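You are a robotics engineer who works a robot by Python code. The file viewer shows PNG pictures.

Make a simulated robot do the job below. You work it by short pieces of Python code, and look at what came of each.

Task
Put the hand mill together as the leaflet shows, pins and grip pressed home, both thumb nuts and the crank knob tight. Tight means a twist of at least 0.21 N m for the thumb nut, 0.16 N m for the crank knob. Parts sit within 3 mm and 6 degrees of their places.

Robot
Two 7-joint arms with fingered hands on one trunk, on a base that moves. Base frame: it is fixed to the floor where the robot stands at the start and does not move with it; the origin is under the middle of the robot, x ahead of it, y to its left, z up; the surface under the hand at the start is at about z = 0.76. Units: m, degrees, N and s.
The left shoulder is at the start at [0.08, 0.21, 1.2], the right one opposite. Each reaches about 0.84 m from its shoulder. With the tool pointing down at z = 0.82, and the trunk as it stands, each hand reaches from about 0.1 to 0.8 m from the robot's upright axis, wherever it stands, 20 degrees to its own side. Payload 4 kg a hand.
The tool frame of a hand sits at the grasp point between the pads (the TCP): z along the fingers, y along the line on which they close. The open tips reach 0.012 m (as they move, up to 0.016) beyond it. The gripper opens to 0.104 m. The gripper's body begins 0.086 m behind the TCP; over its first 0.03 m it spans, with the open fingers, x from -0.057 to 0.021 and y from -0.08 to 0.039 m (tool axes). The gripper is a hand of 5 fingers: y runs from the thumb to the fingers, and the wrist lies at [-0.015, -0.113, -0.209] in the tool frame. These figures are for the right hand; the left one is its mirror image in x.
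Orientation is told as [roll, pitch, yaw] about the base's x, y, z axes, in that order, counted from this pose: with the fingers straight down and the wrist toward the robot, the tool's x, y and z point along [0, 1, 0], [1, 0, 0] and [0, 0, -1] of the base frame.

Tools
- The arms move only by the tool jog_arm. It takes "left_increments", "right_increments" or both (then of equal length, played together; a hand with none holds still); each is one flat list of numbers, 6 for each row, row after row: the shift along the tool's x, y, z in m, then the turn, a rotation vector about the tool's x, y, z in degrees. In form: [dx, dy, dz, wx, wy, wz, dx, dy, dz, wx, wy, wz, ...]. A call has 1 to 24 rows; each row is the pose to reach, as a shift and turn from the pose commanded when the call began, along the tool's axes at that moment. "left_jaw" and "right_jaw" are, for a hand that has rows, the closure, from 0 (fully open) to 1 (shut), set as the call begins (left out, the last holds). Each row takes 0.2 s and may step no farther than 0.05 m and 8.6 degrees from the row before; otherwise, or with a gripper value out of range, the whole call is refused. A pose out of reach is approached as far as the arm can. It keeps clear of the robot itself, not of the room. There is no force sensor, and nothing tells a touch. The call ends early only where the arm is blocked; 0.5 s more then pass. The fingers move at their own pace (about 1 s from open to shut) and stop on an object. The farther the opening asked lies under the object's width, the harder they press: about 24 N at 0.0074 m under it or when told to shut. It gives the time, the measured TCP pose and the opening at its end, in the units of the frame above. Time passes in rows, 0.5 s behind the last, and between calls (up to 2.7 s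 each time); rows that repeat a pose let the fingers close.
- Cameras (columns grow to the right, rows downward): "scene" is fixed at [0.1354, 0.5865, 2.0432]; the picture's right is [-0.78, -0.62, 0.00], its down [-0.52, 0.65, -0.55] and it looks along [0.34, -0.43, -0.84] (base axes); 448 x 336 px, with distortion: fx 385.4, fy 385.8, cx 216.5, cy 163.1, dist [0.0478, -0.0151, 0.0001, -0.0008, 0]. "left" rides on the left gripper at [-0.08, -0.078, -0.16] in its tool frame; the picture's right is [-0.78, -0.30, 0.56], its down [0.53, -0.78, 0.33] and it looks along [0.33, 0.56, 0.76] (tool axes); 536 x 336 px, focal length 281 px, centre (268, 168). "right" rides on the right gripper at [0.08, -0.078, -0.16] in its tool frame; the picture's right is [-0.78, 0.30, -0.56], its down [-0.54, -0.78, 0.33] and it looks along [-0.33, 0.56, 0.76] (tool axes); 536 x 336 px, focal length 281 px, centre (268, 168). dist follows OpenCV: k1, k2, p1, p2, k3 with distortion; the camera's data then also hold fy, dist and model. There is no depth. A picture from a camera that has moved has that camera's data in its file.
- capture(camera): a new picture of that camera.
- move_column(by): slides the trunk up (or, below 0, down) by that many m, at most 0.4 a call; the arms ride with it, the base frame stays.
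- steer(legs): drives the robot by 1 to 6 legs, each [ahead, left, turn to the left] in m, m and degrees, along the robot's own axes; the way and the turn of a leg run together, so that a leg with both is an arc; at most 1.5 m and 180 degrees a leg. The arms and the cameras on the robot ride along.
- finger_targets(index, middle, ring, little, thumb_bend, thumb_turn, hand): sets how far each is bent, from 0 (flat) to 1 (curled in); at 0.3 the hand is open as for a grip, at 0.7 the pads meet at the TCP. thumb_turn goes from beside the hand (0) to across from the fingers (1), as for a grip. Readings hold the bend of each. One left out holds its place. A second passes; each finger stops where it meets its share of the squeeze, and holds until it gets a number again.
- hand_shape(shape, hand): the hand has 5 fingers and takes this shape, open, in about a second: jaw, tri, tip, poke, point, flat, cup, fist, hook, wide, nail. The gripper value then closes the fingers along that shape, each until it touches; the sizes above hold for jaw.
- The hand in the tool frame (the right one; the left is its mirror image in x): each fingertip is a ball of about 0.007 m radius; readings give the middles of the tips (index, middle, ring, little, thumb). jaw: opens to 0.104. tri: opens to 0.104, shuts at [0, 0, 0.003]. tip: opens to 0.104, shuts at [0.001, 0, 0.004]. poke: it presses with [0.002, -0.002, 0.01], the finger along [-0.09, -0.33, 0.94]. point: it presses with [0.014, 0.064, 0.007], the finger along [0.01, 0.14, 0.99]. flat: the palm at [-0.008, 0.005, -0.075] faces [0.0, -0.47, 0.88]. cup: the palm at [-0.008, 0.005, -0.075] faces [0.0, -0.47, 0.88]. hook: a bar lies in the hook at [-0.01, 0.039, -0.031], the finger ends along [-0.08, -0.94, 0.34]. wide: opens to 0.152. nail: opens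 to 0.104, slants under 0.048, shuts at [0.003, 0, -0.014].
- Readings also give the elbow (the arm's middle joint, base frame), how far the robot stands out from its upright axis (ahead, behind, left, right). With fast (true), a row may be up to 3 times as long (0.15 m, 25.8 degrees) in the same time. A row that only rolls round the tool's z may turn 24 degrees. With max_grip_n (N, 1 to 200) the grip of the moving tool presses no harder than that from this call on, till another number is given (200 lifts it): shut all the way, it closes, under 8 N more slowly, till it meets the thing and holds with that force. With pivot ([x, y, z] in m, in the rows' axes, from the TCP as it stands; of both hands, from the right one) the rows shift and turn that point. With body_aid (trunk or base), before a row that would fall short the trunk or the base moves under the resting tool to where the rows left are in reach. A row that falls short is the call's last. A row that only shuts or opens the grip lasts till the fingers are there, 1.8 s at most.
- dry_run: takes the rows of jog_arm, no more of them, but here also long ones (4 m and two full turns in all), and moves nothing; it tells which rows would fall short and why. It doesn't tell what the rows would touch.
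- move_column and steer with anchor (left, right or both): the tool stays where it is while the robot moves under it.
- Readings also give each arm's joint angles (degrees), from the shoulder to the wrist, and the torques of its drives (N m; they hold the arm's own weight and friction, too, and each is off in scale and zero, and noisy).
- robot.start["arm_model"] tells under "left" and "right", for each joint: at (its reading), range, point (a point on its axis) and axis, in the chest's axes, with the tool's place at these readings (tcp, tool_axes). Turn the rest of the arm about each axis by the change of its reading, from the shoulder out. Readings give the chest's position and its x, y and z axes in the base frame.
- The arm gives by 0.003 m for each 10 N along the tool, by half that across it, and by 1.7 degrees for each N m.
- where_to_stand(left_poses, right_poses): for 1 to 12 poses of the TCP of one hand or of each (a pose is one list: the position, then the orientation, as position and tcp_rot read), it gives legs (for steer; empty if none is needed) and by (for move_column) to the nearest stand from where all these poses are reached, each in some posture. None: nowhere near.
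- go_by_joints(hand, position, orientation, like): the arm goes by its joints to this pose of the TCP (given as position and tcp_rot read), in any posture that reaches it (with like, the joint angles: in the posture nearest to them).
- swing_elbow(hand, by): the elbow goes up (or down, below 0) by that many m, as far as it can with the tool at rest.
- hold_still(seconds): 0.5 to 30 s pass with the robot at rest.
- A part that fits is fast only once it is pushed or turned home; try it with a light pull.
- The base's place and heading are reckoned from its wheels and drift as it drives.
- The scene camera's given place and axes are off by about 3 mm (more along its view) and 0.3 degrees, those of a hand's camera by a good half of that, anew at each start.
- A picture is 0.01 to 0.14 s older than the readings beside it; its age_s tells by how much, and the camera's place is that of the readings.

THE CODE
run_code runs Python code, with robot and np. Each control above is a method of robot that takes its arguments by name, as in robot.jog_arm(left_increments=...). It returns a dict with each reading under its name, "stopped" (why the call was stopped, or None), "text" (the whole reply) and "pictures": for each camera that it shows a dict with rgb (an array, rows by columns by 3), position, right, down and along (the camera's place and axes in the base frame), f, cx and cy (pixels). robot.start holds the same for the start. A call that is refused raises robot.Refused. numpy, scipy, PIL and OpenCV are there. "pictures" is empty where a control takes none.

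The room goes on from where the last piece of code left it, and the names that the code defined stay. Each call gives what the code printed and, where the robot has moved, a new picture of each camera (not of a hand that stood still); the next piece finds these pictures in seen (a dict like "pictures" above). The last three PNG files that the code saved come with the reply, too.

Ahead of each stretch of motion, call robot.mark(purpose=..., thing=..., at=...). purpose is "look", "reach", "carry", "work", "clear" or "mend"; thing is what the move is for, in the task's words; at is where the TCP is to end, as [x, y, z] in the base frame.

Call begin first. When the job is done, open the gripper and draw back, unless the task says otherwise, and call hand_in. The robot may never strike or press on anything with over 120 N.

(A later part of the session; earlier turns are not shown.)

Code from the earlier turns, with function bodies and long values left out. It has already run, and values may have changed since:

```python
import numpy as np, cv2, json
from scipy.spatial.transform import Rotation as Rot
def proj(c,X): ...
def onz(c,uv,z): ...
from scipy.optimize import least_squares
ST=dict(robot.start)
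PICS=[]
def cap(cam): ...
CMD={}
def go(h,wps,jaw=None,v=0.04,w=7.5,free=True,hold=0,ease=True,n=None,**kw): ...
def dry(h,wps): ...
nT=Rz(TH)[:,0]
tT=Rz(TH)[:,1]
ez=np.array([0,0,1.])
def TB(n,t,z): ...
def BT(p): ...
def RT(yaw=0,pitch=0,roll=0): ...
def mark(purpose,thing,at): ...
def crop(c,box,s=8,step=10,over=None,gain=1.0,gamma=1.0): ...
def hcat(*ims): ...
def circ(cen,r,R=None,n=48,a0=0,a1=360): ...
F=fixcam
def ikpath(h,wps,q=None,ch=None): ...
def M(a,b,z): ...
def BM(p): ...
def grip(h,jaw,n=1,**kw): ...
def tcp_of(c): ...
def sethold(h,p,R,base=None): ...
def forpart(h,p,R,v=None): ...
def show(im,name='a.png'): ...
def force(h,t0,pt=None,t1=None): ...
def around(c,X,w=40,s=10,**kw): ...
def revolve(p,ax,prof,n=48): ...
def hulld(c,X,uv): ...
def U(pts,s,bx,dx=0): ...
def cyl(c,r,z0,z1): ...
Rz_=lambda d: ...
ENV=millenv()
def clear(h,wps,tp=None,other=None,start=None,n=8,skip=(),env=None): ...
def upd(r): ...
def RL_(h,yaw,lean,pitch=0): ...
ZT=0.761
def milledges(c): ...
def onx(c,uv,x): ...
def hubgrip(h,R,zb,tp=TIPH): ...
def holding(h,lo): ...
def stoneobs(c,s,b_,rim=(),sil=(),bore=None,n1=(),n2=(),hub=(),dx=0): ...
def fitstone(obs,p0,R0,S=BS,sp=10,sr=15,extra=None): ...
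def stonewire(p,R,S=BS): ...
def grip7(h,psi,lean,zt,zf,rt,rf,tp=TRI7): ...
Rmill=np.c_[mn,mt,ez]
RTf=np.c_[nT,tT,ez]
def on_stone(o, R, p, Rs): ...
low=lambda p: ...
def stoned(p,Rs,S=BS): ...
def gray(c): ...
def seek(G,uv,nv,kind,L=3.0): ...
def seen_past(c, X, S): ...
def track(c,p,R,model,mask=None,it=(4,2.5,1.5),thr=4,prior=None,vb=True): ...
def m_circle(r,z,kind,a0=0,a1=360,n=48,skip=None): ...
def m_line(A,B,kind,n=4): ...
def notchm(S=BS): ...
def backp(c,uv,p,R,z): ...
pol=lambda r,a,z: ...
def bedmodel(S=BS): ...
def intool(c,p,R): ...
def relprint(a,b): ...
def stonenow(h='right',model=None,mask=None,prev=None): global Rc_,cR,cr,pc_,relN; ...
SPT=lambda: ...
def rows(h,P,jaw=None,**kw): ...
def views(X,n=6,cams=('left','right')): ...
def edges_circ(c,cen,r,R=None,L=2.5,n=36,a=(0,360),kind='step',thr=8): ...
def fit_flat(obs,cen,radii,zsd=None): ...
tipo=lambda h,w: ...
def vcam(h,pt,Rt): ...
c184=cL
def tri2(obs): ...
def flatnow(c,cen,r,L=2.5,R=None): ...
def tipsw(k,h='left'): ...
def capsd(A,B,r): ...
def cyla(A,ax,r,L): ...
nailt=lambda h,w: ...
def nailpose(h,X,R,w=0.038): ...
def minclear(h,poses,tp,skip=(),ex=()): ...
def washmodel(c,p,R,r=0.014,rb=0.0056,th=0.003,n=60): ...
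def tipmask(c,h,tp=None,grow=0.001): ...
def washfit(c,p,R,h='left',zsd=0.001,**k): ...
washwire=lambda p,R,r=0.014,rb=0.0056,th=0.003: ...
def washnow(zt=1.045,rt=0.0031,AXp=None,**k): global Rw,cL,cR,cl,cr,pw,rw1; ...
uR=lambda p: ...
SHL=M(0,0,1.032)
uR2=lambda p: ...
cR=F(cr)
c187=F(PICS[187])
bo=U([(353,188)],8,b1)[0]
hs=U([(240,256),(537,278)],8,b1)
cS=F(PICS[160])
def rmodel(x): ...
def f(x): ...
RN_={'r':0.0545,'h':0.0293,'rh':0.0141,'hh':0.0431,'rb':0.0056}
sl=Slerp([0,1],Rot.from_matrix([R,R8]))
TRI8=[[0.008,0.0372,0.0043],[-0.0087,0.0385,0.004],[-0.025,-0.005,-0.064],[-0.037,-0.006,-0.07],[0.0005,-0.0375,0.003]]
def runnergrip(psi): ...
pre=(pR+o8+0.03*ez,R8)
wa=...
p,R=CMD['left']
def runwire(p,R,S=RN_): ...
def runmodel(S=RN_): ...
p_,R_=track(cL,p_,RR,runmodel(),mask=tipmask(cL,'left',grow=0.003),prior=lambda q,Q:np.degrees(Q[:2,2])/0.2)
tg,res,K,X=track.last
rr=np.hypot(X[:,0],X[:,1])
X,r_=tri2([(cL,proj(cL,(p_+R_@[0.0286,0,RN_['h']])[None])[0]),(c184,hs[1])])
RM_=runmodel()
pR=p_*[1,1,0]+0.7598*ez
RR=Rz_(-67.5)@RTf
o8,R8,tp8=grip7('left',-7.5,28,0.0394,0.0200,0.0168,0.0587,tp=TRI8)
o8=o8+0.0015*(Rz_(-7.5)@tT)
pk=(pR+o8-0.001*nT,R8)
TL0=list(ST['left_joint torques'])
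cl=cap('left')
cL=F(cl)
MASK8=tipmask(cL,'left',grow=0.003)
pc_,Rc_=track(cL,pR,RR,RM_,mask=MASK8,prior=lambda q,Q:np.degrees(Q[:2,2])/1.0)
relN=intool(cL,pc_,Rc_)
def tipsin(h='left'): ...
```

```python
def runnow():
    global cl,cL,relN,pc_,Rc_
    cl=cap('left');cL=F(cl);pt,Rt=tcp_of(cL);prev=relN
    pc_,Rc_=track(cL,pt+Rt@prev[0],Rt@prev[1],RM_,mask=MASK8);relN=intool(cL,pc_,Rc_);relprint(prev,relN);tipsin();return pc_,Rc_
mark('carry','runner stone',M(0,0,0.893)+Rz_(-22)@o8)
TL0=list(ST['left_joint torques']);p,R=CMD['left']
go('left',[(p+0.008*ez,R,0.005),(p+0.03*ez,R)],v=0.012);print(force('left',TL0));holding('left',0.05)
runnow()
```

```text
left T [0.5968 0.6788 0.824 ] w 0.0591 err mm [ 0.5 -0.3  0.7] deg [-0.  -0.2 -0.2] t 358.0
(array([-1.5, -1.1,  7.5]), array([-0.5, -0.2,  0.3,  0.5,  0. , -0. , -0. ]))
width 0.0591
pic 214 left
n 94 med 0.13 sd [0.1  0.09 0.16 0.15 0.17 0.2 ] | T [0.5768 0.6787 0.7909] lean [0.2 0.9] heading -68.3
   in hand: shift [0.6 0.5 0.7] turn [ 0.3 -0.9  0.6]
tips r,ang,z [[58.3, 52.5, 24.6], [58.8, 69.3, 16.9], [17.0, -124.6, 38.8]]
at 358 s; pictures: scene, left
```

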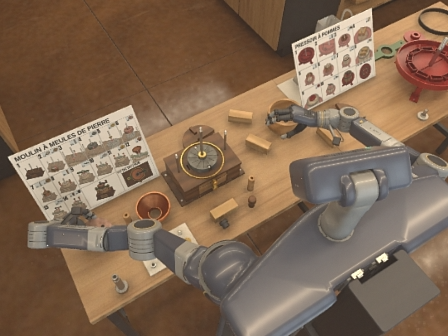

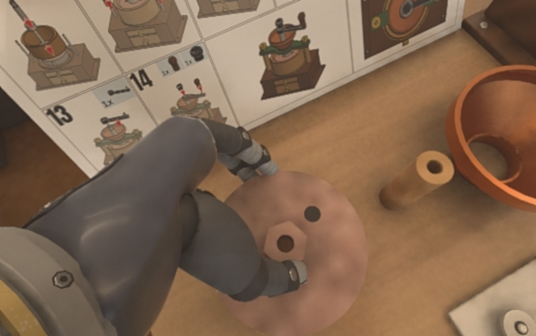

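```python
del ENV['runner'];sethold('left',pc_,Rc_)
Rfin=Rz_(-90)@Rmill
wps=[forpart('left',TB(0.57,0.665,0.87),Rz_(20)@Rfin),forpart('left',TB(0.565,0.53,0.97),Rz_(12)@Rfin),forpart('left',TB(0.595,0.37,1.052),Rz_(4)@Rfin),forpart('left',M(-0.006,0.03,1.057),Rfin),forpart('left',M(0,0,1.0525),Rfin,0.012)]
clear('left',wps)
go('left',wps,v=0.036,w=4,hold=1);holding('left',0.05);print(ST['left_joint angles'])
runnow();print(BM(pc_).round(4));cr=cap('right');cR=F(cr)
def boreview():
    show(hcat(around(cL,pc_+0.03*ez,w=14,s=32,gamma=0.6,step=5,over=[circ(pc_,RN_['rb'],Rc_),(circ(np.r_[pc_[:2],1.045],0.0031),(255,0,0))]),around(cR,M(0,0,1.055),w=50,s=9,over=[circ(pc_,RN_['r'],Rc_),circ(pc_+RN_['h']*Rc_[:,2],RN_['r'],Rc_),(circ(SHL,0.005),(255,0,0))])),'a.png')
boreview()
```

```text
left {}
left T [0.647  0.2328 1.0864] w 0.0583 err mm [ 0.1 -0.6  1.4] deg [ 0.  -0.1  0. ] t 362.9
width 0.0583
[-34.4, 95.4, 80.6, 51.0, -54.2, -96.2, -28.0]
pic 215 left
n 95 med 0.13 sd [0.12 0.09 0.18 0.16 0.2  0.21] | T [0.6283 0.2416 1.0524] lean [1.7 0.3] heading -88.4
   in hand: shift [-0.1 -0.6  0.4] turn [ 0.9 -1.4 -0.9]
tips r,ang,z [[58.6, 53.7, 25.2], [57.1, 68.8, 17.7], [17.2, -123.4, 38.7]]
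[-0.0003  0.0009  1.0524]
pic 216 right
box (271, 231, 299, 259) s 32
box (159, 30, 259, 130) s 9
at 363 s; pictures: scene, left, a.png
```

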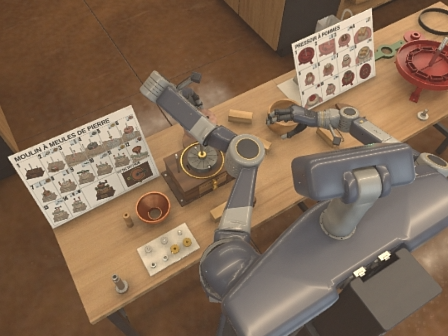

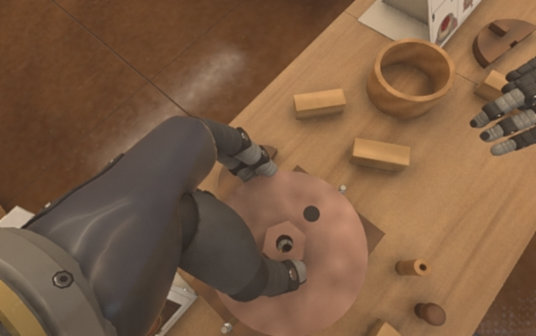

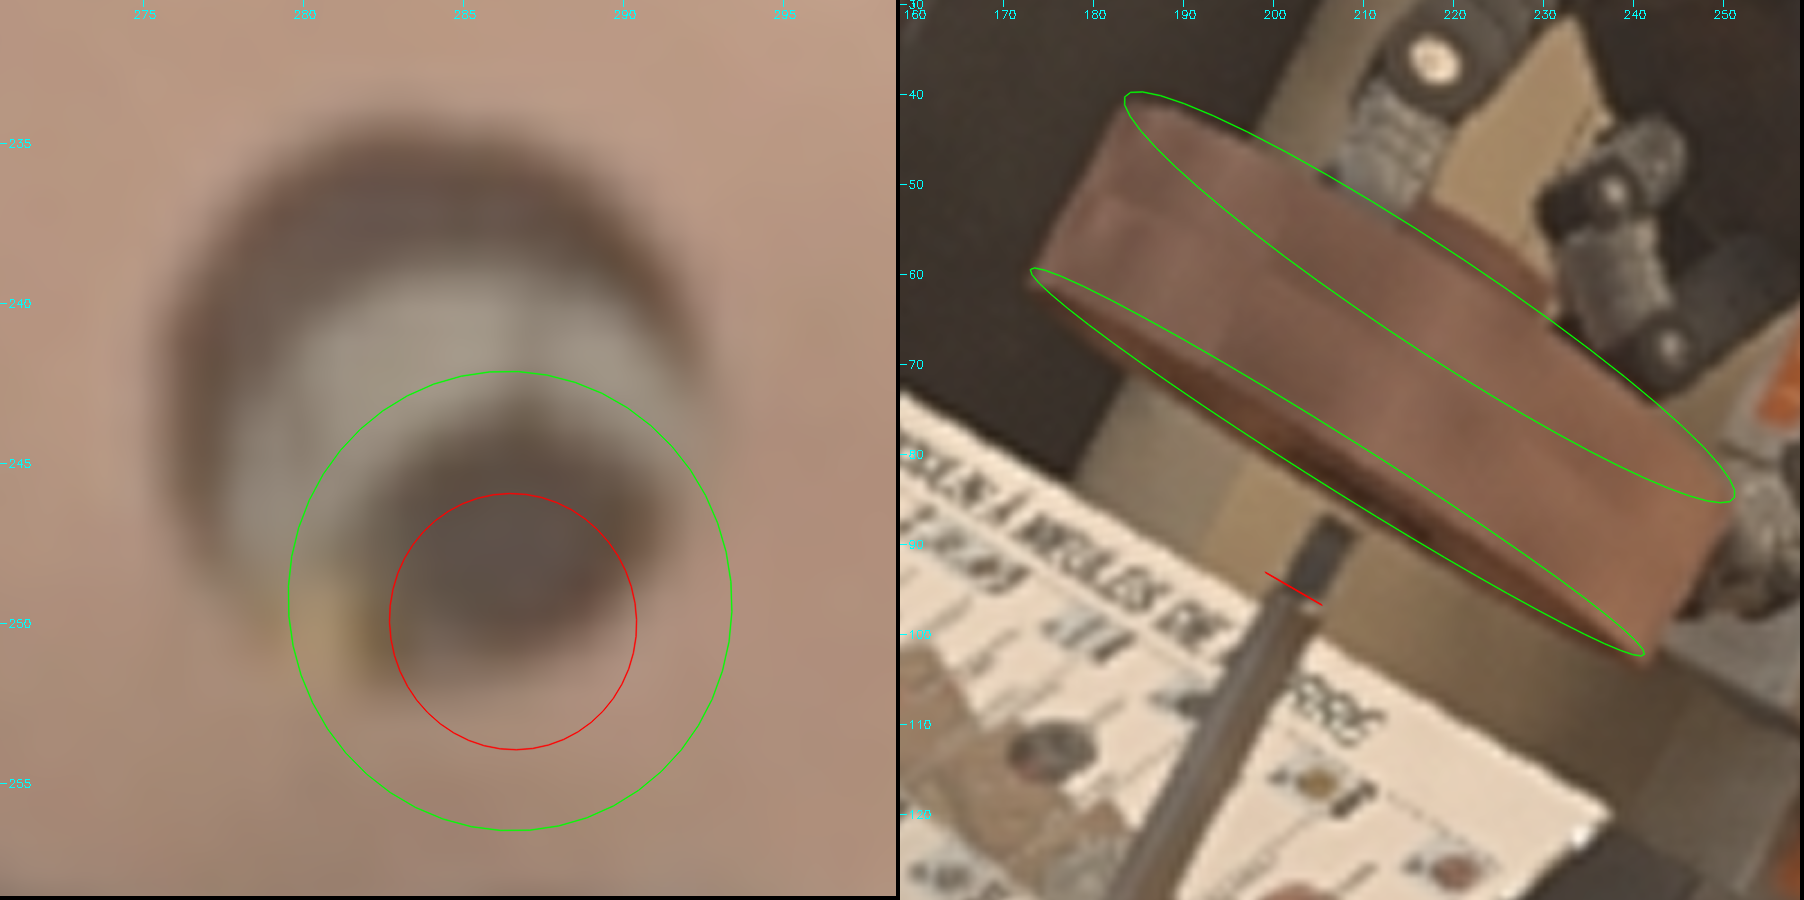

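```python
p,R=CMD['left'];TL0=list(ST['left_joint torques'])
A=Rot.from_rotvec(np.radians(-1.3)*tT+np.radians(0.2)*nT).as_matrix();piv=pc_+0.015*ez
d=0.0008*(Rz_(-32)@nT);p1=piv+A@(p-piv)+d;R1=A@R
go('left',[(p1-0.008*ez,R1),(p1-0.031*ez,R1)],v=0.007);print(force('left',TL0));holding('left',0.05)
runnow();print(BM(pc_).round(4));cr=cap('right');cR=F(cr)
def boreview():
    show(hcat(around(cL,pc_+0.03*ez,w=14,s=32,gamma=0.5,step=5,over=[(circ(np.r_[(pc_+0.015*Rc_[:,2])[:2],1.045],0.0031),(255,0,0))]),around(cR,M(0,0,1.035),w=50,s=9,over=[circ(pc_,RN_['r'],Rc_),circ(pc_+RN_['h']*Rc_[:,2],RN_['r'],Rc_),(milledges(cR)[0],(255,0,0))])),'a.png')
boreview()
```

```text
left T [0.646  0.2322 1.054 ] w 0.0582 err mm [-1.1 -0.7 -0.6] deg [ 0.2 -0.1  0.1] t 364.6
(array([-0.3,  1. ,  1.3]), array([-0.1,  0. ,  0.2,  0.3,  0. ,  0. ,  0. ]))
width 0.0582
pic 217 left
n 97 med 0.12 sd [0.1  0.08 0.15 0.14 0.17 0.2 ] | T [0.6281 0.24   1.0206] lean [ 0.5 -0. ] heading -88.1
   in hand: shift [-0.7 -0.1  0.1] turn [-0.  -0.1 -0.2]
tips r,ang,z [[58.5, 54.1, 25.1], [57.2, 69.2, 17.6], [16.4, -120.4, 38.8]]
[-0.0006 -0.0007  1.0206]
pic 218 right
box (271, 231, 299, 259) s 32
box (153, 43, 253, 143) s 9
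at 365 s; pictures: scene, left, a.png
```

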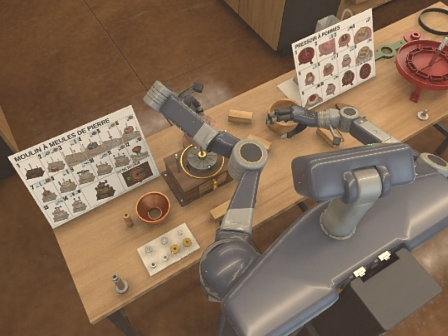

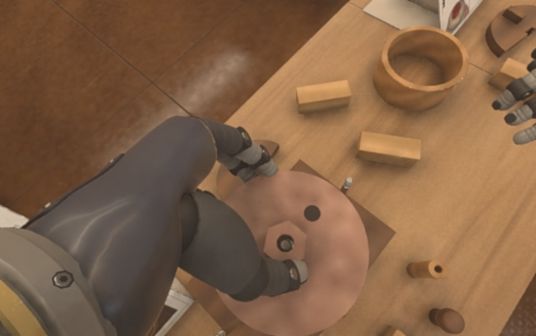

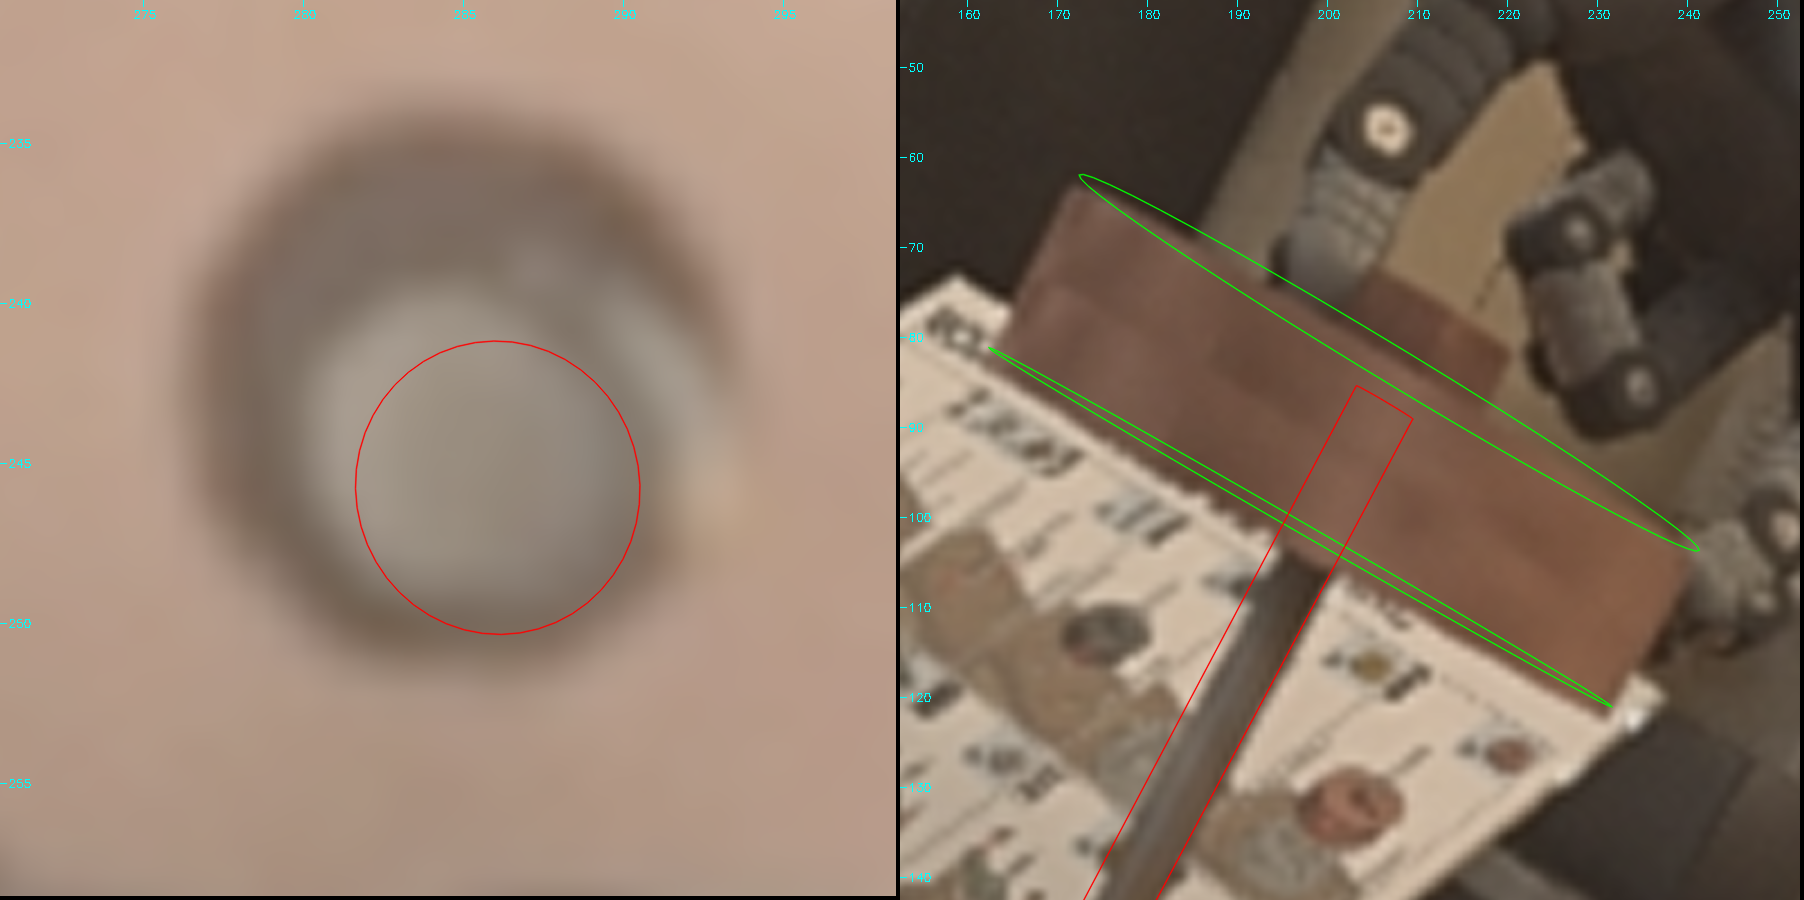

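```python
print(proj(cL,np.array([pc_+RN_['hh']*Rc_[:,2],np.r_[(pc_+0.015*Rc_[:,2])[:2],1.045]])),U([(465,400),(465,445)],32,(271,231)))
tipX=np.ravel(onz(cL,U([(465,445)],32,(271,231))[0],1.045));e=(tipX-pc_-0.015*Rc_[:,2])*[1,1,0];print(BT(e)*1000)
p,R=CMD['left'];c0=p+0.85*e
P=[(c0-0.001*ez,R),(c0-0.002*ez,R)]+[(c0-(0.003+0.001*k)*ez,R) for k in range(7)]
rows('left',P);print(force('left',TL0));runnow();print(BM(pc_).round(4));cr=cap('right');cR=F(cr);boreview()
```

```text
[[284.7742 242.5291]
 [286.0475 245.7158]] [[285.0469 243.0156]
 [285.0469 244.4219]]
[ 1.0979 -0.1862  0.    ]
left T [0.6477 0.2328 1.0459] w 0.0582 err [-0.2  0.1  0.6] stopped None t 366.6
(array([0.5, 0.3, 0.3]), array([ 0. ,  0.3,  0. , -0.3, -0.1,  0. ,  0. ]))
pic 219 left
n 95 med 0.12 sd [0.12 0.08 0.17 0.15 0.2  0.19] | T [0.6292 0.2397 1.0114] lean [0.4 0.2] heading -88.1
   in hand: shift [-0.1 -0.  -0.1] turn [-0.1 -0.1  0. ]
tips r,ang,z [[58.1, 53.8, 25.9], [57.2, 69.1, 17.4], [16.3, -120.3, 38.7]]
[ 0.0005 -0.001   1.0114]
pic 220 right
box (271, 230, 299, 258) s 32
box (153, 43, 253, 143) s 9
at 367 s; pictures: scene, left, a.png
```

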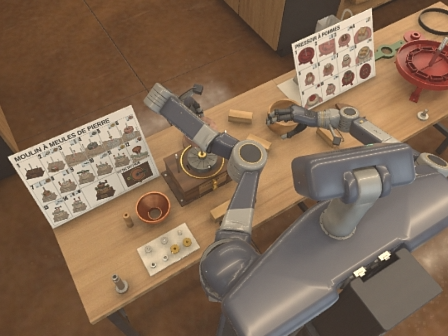

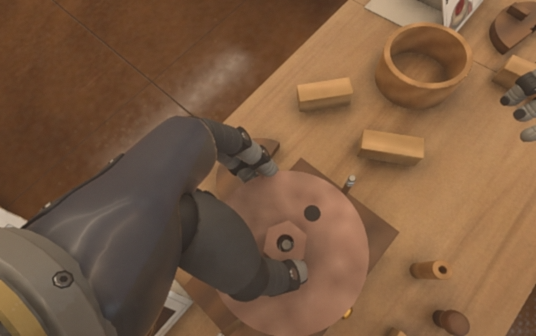

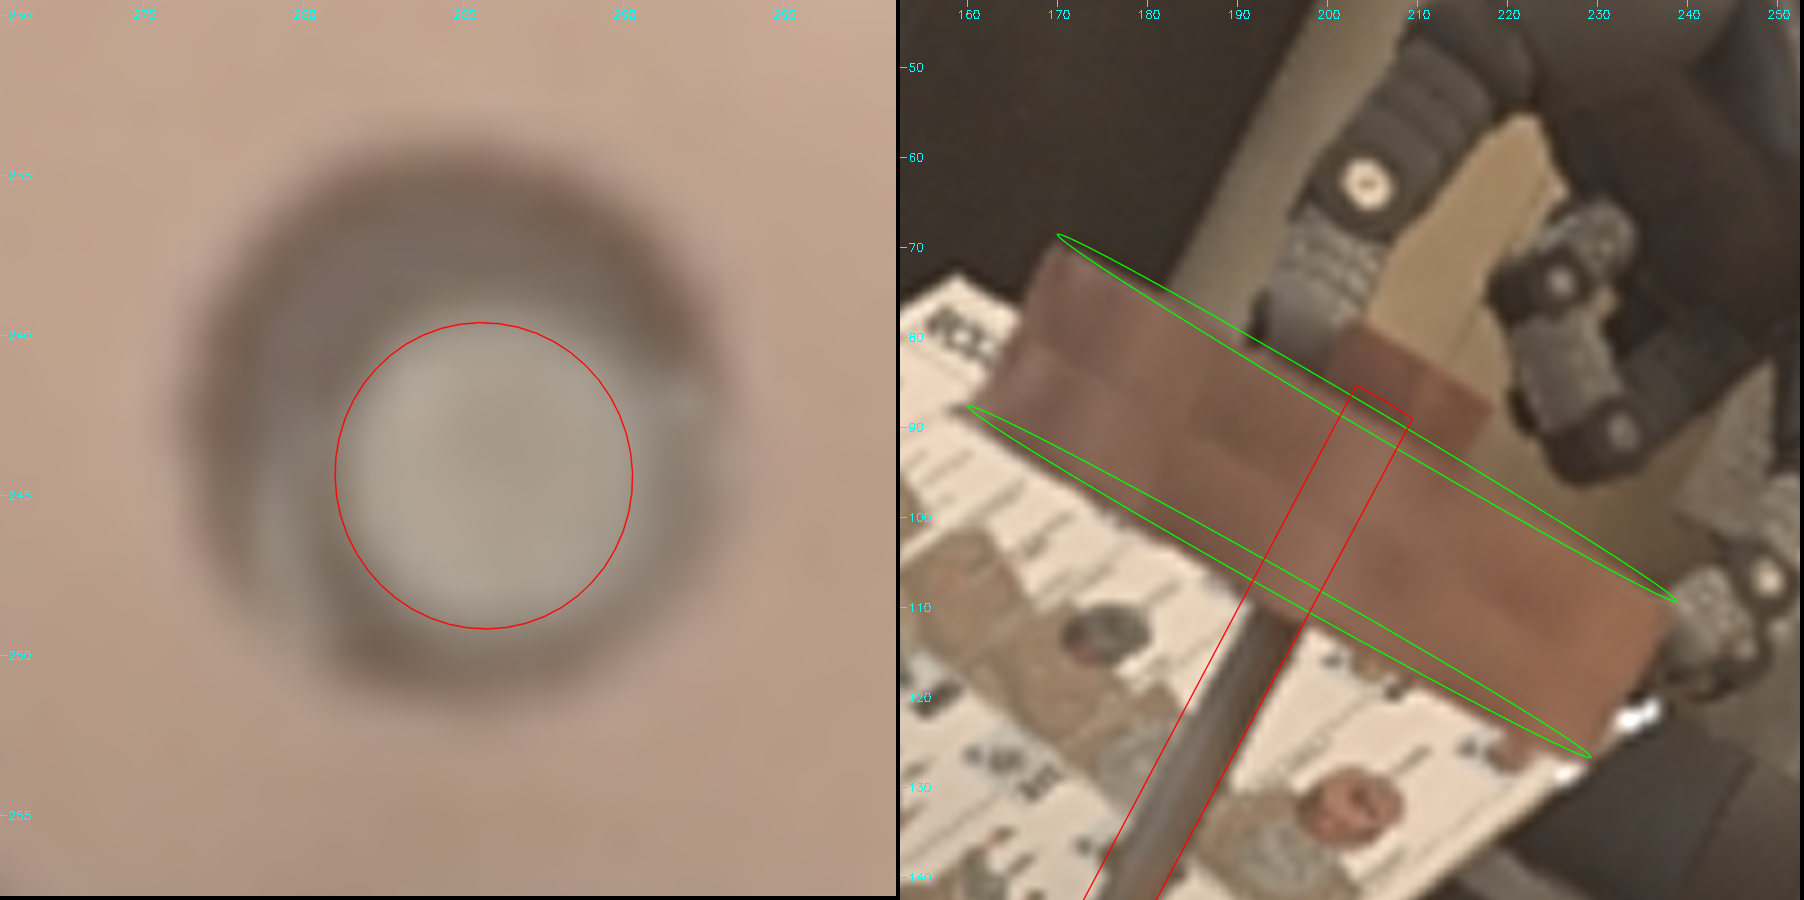

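```python
p,R=CMD['left'];AXL=pc_*[1,1,0]
go('left',[(p-0.014*ez,R)],v=0.005);f_=force('left',TL0);print(f_)
assert f_[0][2]>-4
A=Rz_(-1.0);p1=AXL+A@(p-AXL);R1=A@R
go('left',[(p1-0.04*ez,R1),(p1-(pc_[2]-0.892)*ez,R1)],v=0.016);print(force('left',TL0));holding('left',0.05)
runnow();print(BM(pc_).round(4));cr=cap('right');cR=F(cr)
show(around(cR,M(0,0,0.895),w=60,s=8,over=[circ(pc_,RN_['r'],Rc_)]),'a.png')
```

```text
left T [0.6472 0.2321 1.0308] w 0.0582 err mm [-0.7 -0.6 -0.5] deg [ 0.1 -0.1  0.1] t 367.7
(array([ 0.7,  0. , -0.5]), array([ 0.3,  0.4,  0.1, -0.6, -0.1,  0. ,  0. ]))
left T [0.648  0.2322 0.9268] w 0.0582 err mm [ 0.2 -0.1  0.9] deg [-0.1  0.1 -0. ] t 369.8
(array([-0.8,  0.8,  0.6]), array([-0.1,  0.5, -0.2, -0.6, -0.1,  0. ,  0.1]))
width 0.0582
pic 221 left
n 85 med 0.4 sd [0.18 0.15 0.31 0.24 0.34 0.25] | T [0.6306 0.2402 0.895 ] lean [-0.5  0.8] heading -90.6
   in hand: shift [-0.8  0.4 -2.4] turn [-0.6  0.5  1.6]
tips r,ang,z [[58.0, 53.5, 23.5], [56.6, 70.2, 13.8], [16.4, -118.2, 36.7]]
[ 0.0019 -0.0005  0.895 ]
pic 222 right
box (99, 116, 219, 236) s 8
at 370 s; pictures: scene, left, a.png
```

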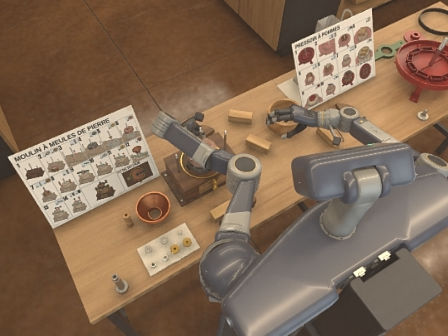

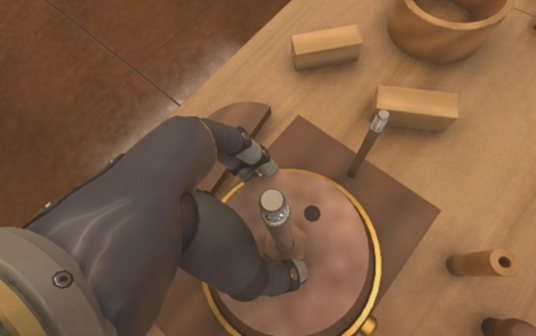

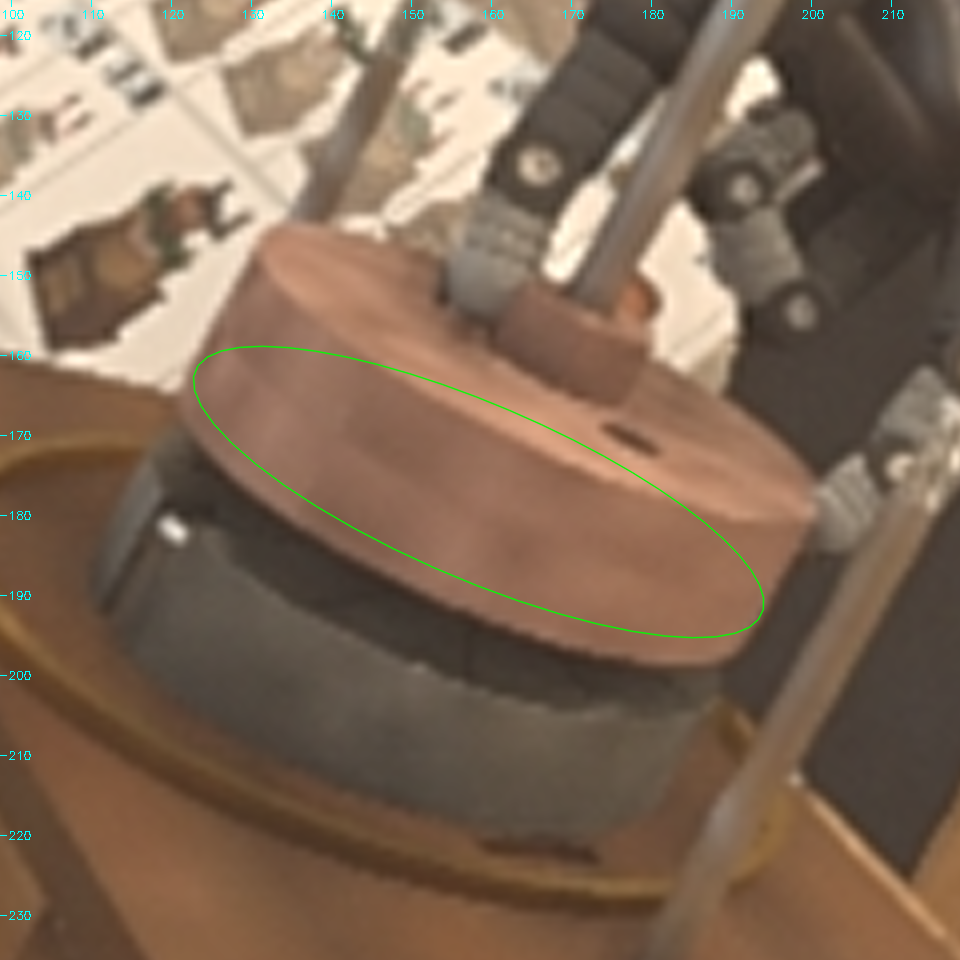

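```python
p,R=CMD['left'];go('left',[(p-0.0175*ez,R)],v=0.005);print(force('left',TL0))
cr=cap('right');cR=F(cr);cl=cap('left');cL=F(cl)
show(around(cR,M(0,0,0.895),w=60,s=8),'a.png')
show(hcat(crop(F(PICS[184]),(0,55,125,180),s=7,step=20,gamma=0.8),crop(F(PICS[187]),(0,45,125,170),s=7,step=20,gamma=0.8)),'b.png')
```

```text
left T [0.6486 0.2332 0.9139] w 0.0581 err mm [0.7 0.9 5.4] deg [-0.3 -0.3 -0.1] t 371.3
(array([ -0.4,   0.2, -12.4]), array([ 0. ,  0.4,  0.1, -0.3, -0. , -0. , -0.1]))
pic 223 right
pic 224 left
box (99, 116, 219, 236) s 8
at 371 s; pictures: scene, left, a.png, b.png
```

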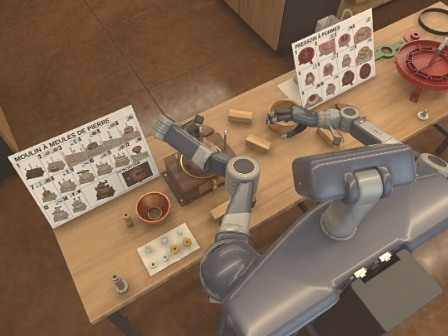

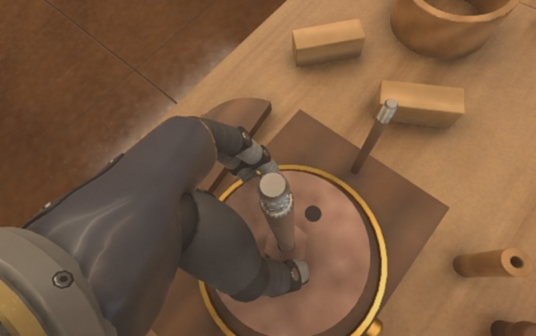

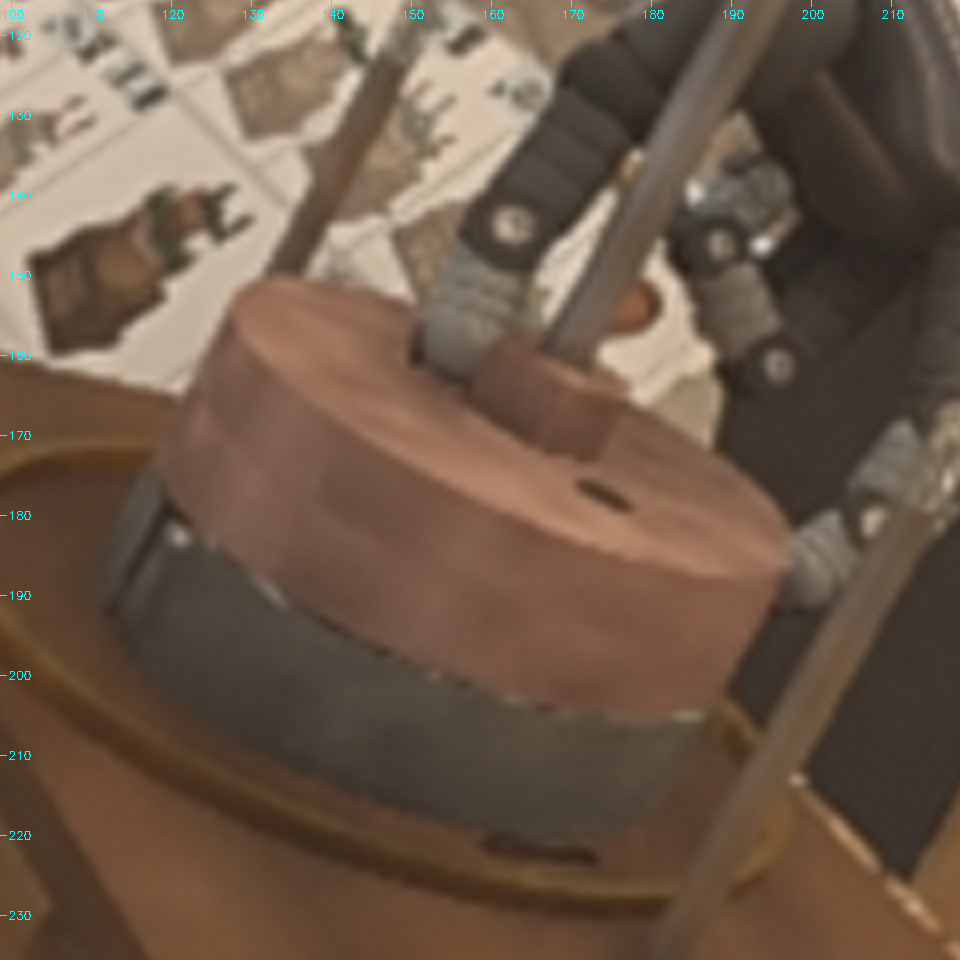

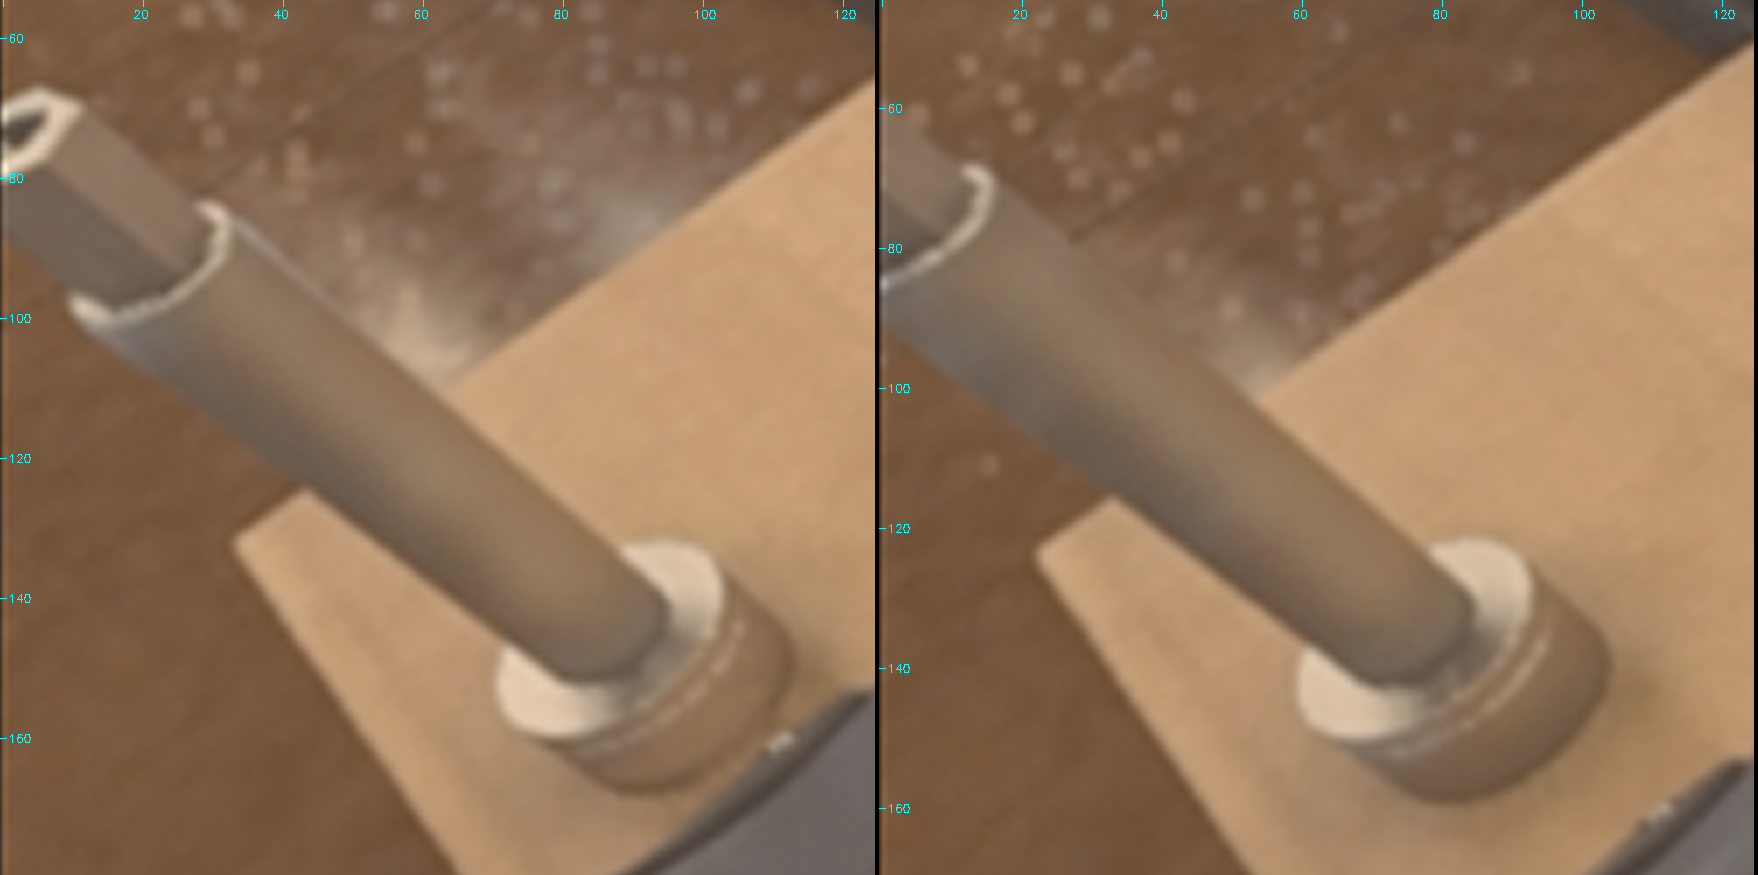

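```python
b1=(0,55);b2=(0,45)
o1=dict(c=c184,ft=U([(497,680),(520,725),(570,738),(660,700),(715,630),(722,590),(700,550),(660,540)],7,b1),fb=U([(600,780),(640,795),(720,765),(780,705),(796,660)],7,b1),
        sh=U([(300,262),(450,392),(600,532),(150,368),(305,490),(480,622)],7,b1),st=U([(112,328),(170,305),(218,265),(230,225)],7,b1),top=U([(20,130)],7,b1)[0],hv=U([(38,88),(82,105),(50,160)],7,b1))
o2=dict(c=c187,ft=U([(1297,690),(1320,730),(1370,742),(1460,708),(1522,640),(1532,595),(1510,550),(1470,538)],7,b2,879),fb=U([(1400,790),(1450,803),(1540,772),(1598,710),(1612,662)],7,b2,879),
        sh=U([(1075,243),(1255,402),(1430,555),(950,365),(1112,497),(1290,632)],7,b2,879),st=U([(890,288),(945,255),(985,215),(992,185)],7,b2,879))
stop=U([(886,268)],16,(100,260),652)[0]
def f(x):
    p=TB(x[0],x[1],ZT);rf,hf,rs,hs,ht,rc,hx=x[2:];r=[]
    for o in (o1,o2):
        c=o['c'];r+=[hulld(c,circ(p+hf*ez,rf),o['ft']),hulld(c,revolve(p,ez,[(rf,0),(rf,hf)]),o['fb']),hulld(c,revolve(p,ez,[(rs,hf),(rs,hs)]),o['sh']),hulld(c,circ(p+hs*ez,rs),o['st'])]
    r+=[proj(c184,(p+ht*ez)[None])[0]-o1['top'],(proj(c184,np.array([p+RTf@pol(rc,hx-60*k,ht) for k in range(3)]))-o1['hv']).ravel(),0.5*(proj(cS,(p+ht*ez)[None])[0]-stop)]
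    return np.concatenate(r)
s=least_squares(f,[0.39,0.675,0.02,0.018,0.0105,0.105,0.123,0.009,60],x_scale=[1e-3]*8+[1]);print(s.x.round(4),s.fun.round(1));xs=s.x
```

```text
[ 0.384   0.6764  0.0198  0.0178  0.0108  0.0993  0.1186  0.0091 47.1811] [ 0.5  0.3  0.9  0.8  0.  -0.7 -0.9 -0.4  0.   0.5  0.1  0.  -0.1  0.6
  0.6 -0.5  0.2  0.6  0.5  1.1  0.8  0.5 -0.9  0.3 -0.6 -0.1  0.4  0.2
 -0.5  0.   0.9 -0.3 -0.6 -0.   0.1  0.   0.7  0.3  0.1 -1.4 -0.4 -0.4
  0.  -0.4 -0.6 -0.7 -1.4  1.5  0.9  0.5  0.1 -0.2 -0.2 -1.   0.5 -0.7]
at 371 s; pictures: none, as the robot has not moved
```

```python
SV=dict(rf=0.0198,hf=0.018,rs=0.0108,hs=0.0993,ht=0.1186,rc=0.0091)
pV=TB(0.384,0.6764,ZT)
def sleeved(p):
    f1,f2=cyl(p,SV['rf'],p[2],p[2]+SV['hf']),cyl(p,SV['rs'],p[2],p[2]+SV['ht']);return lambda P:np.minimum(f1(P),f2(P))
ENV['sleeve']=sleeved(pV);ZRN=0.8797;ENV['runner']=stoned(M(0,0,ZRN),np.eye(3),RN_)
trit=lambda h,w:np.array([[0.0085,w/2+0.0075,0.0042],[-0.009,w/2+0.0075,0.0036],[-0.0258,-0.0071,-0.0545],[-0.0361,-0.0083,-0.0624],[0,-w/2-0.0075,0.0028]])*([1,1,1] if h=='right' else [-1,1,1])
for psi in (-24,):
    RV=RT(psi);oV=0.085*ez-RV@[0,0.0008,0.0035];A=Rz_(-46.4)
    wm=[(M(0,0,z)+A@oV,A@RV) for z in (1.053,0.98,0.909)]
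    ikpath('left',[(pV+oV,RV)]+wm);clear('left',wm[1:],tp=trit('left',0.02),start=wm[0],skip=('spindle',))
p,R=CMD['left'];side=R[:,0]*[1,1,0];side/=np.linalg.norm(side)
wout=[(p+0.015*ez+0.002*side,R),(p+0.06*ez+0.025*side,R),(p+0.12*ez+0.08*side,R),(TB(0.53,0.52,1.02),RL_('left',-26,12,5)),(pV+oV+0.075*ez+0.01*nT,RV),(pV+oV+0.035*ez,RV,0.018)]
for i in range(len(wout)): clear('left',[wout[i]],tp=trit('left',0.078),start=(wout[i-1][:2] if i else None))
dry('left',[w[:2] for w in wout]+[(pV+oV,RV),(pV+oV+0.15*ez,RV)]+wm)
```

```text
left [0.3833 0.6767 0.8495] [  11.   78.  112.   97.  -50.  -98. -140.] err 0.0 0.0 elbow [0.41 0.48 1.16]
left [0.6284 0.2414 1.1415] [-39. 106.  86.  56. -64. -99. -81.] err 0.0 0.0 elbow [0.33 0.24 1.29]
left [0.6284 0.2414 1.0685] [-41. 100.  91.  61. -62. -93. -88.] err 0.0 0.0 elbow [0.33 0.23 1.26]
left [0.6284 0.2414 0.9975] [-42.  92.  94.  63. -57. -88. -93.] err 0.0 0.0 elbow [0.33 0.23 1.22]
left {}
left {'runner': (1, np.float64(0.12), 51), 'spindle': (11, np.float64(0.12), 45), 'bed': (12, np.float64(0.12), 27), 'pinF': (22, np.float64(0.12), 27)}
left {'runner': (5, np.float64(0.12), 27), 'spindle': (13, np.float64(0.12), 51), 'bed': (29, np.float64(0.12), 27)}
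left {'spindle': (30, np.float64(0.12), 51)}
left {'leaflet': (10, np.float64(0.25), 39)}
left {}
left {'sleeve': (28, np.float64(0.88), 51)}
every row is in reach
left fingertips at the last pose, as now bent (base frame): [[0.664, -0.032, 0.993], [0.681, -0.033, 0.994], [0.699, 0.011, 1.062], [0.71, 0.011, 1.067], [0.673, 0.044, 0.994]]
at 371 s; pictures: scene
```

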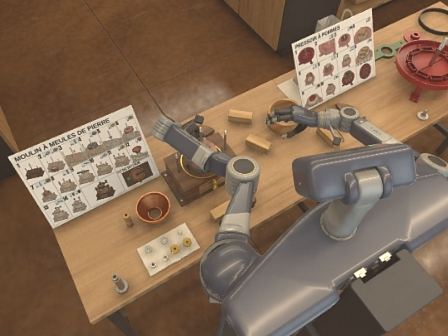

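```python
wout[2]=(p+0.11*ez+0.06*side-0.045*nT,R)
clear('left',[w[:2] for w in wout[2:]],tp=trit('left',0.078),start=wout[1])
mark('clear','runner stone',wout[1][0])
p0_=p+0.004*ez
rows('left',[(p0_,R),(p0_,R),(p+0.008*ez,R),(p+0.018*ez+0.002*side,R),(p+0.035*ez+0.01*side,R),(p+0.06*ez+0.025*side,R)],jaw=1-0.077/0.104)
mark('reach','drive sleeve',pV+oV)
go('left',wout[2:],jaw=1-0.042/0.104,v=0.045,w=7.5,max_grip_n=14)
print(np.array(ST['left_fingertips']),ST['left_joint angles'])
cl=cap('left');cL=F(cl);cr=cap('right');cR=F(cr)
def slwire(p,R,S=SV):
    hexa=lambda z:np.array([p+R@pol(S['rc'],30+60*k,z) for k in range(7)]);a=R[:,2]
    return [circ(p,S['rf'],R),circ(p+S['hf']*a,S['rf'],R),circ(p+S['hf']*a,S['rs'],R),circ(p+S['hs']*a,S['rs'],R),hexa(S['ht']),circ(p+S['ht']*a,0.0055,R)]
RVs=Rz_(17.2)@RTf
show(hcat(crop(cL,(220,160,370,290),s=7,step=20,over=slwire(pV,RVs)),around(cR,M(0,0,0.895),w=60,s=7)),'a.png')
```

```text
left {'spindle': (24, np.float64(1.0), 19), 'sleeve': (28, np.float64(3.88), 51)}
left T [0.6578 0.2559 0.9689] w 0.0781 err [-0.1  0.6 -0.1] stopped None t 373.1
left T [0.3816 0.6766 0.8845] w 0.0412 err mm [-1.6 -0.1 -0. ] deg [-0.   0.2  0.1] t 377.7
[[-0.0095  0.0281  0.0033]
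 [ 0.0087  0.0283  0.0031]
 [ 0.0248 -0.0067 -0.0548]
 [ 0.0355 -0.008  -0.0622]
 [ 0.0002 -0.0286  0.0029]] [11.5, 85.8, 110.2, 100.8, -57.9, -99.6, -140.3]
pic 225 left
pic 226 right
box (99, 116, 219, 236) s 7
at 378 s; pictures: scene, left, a.png
```

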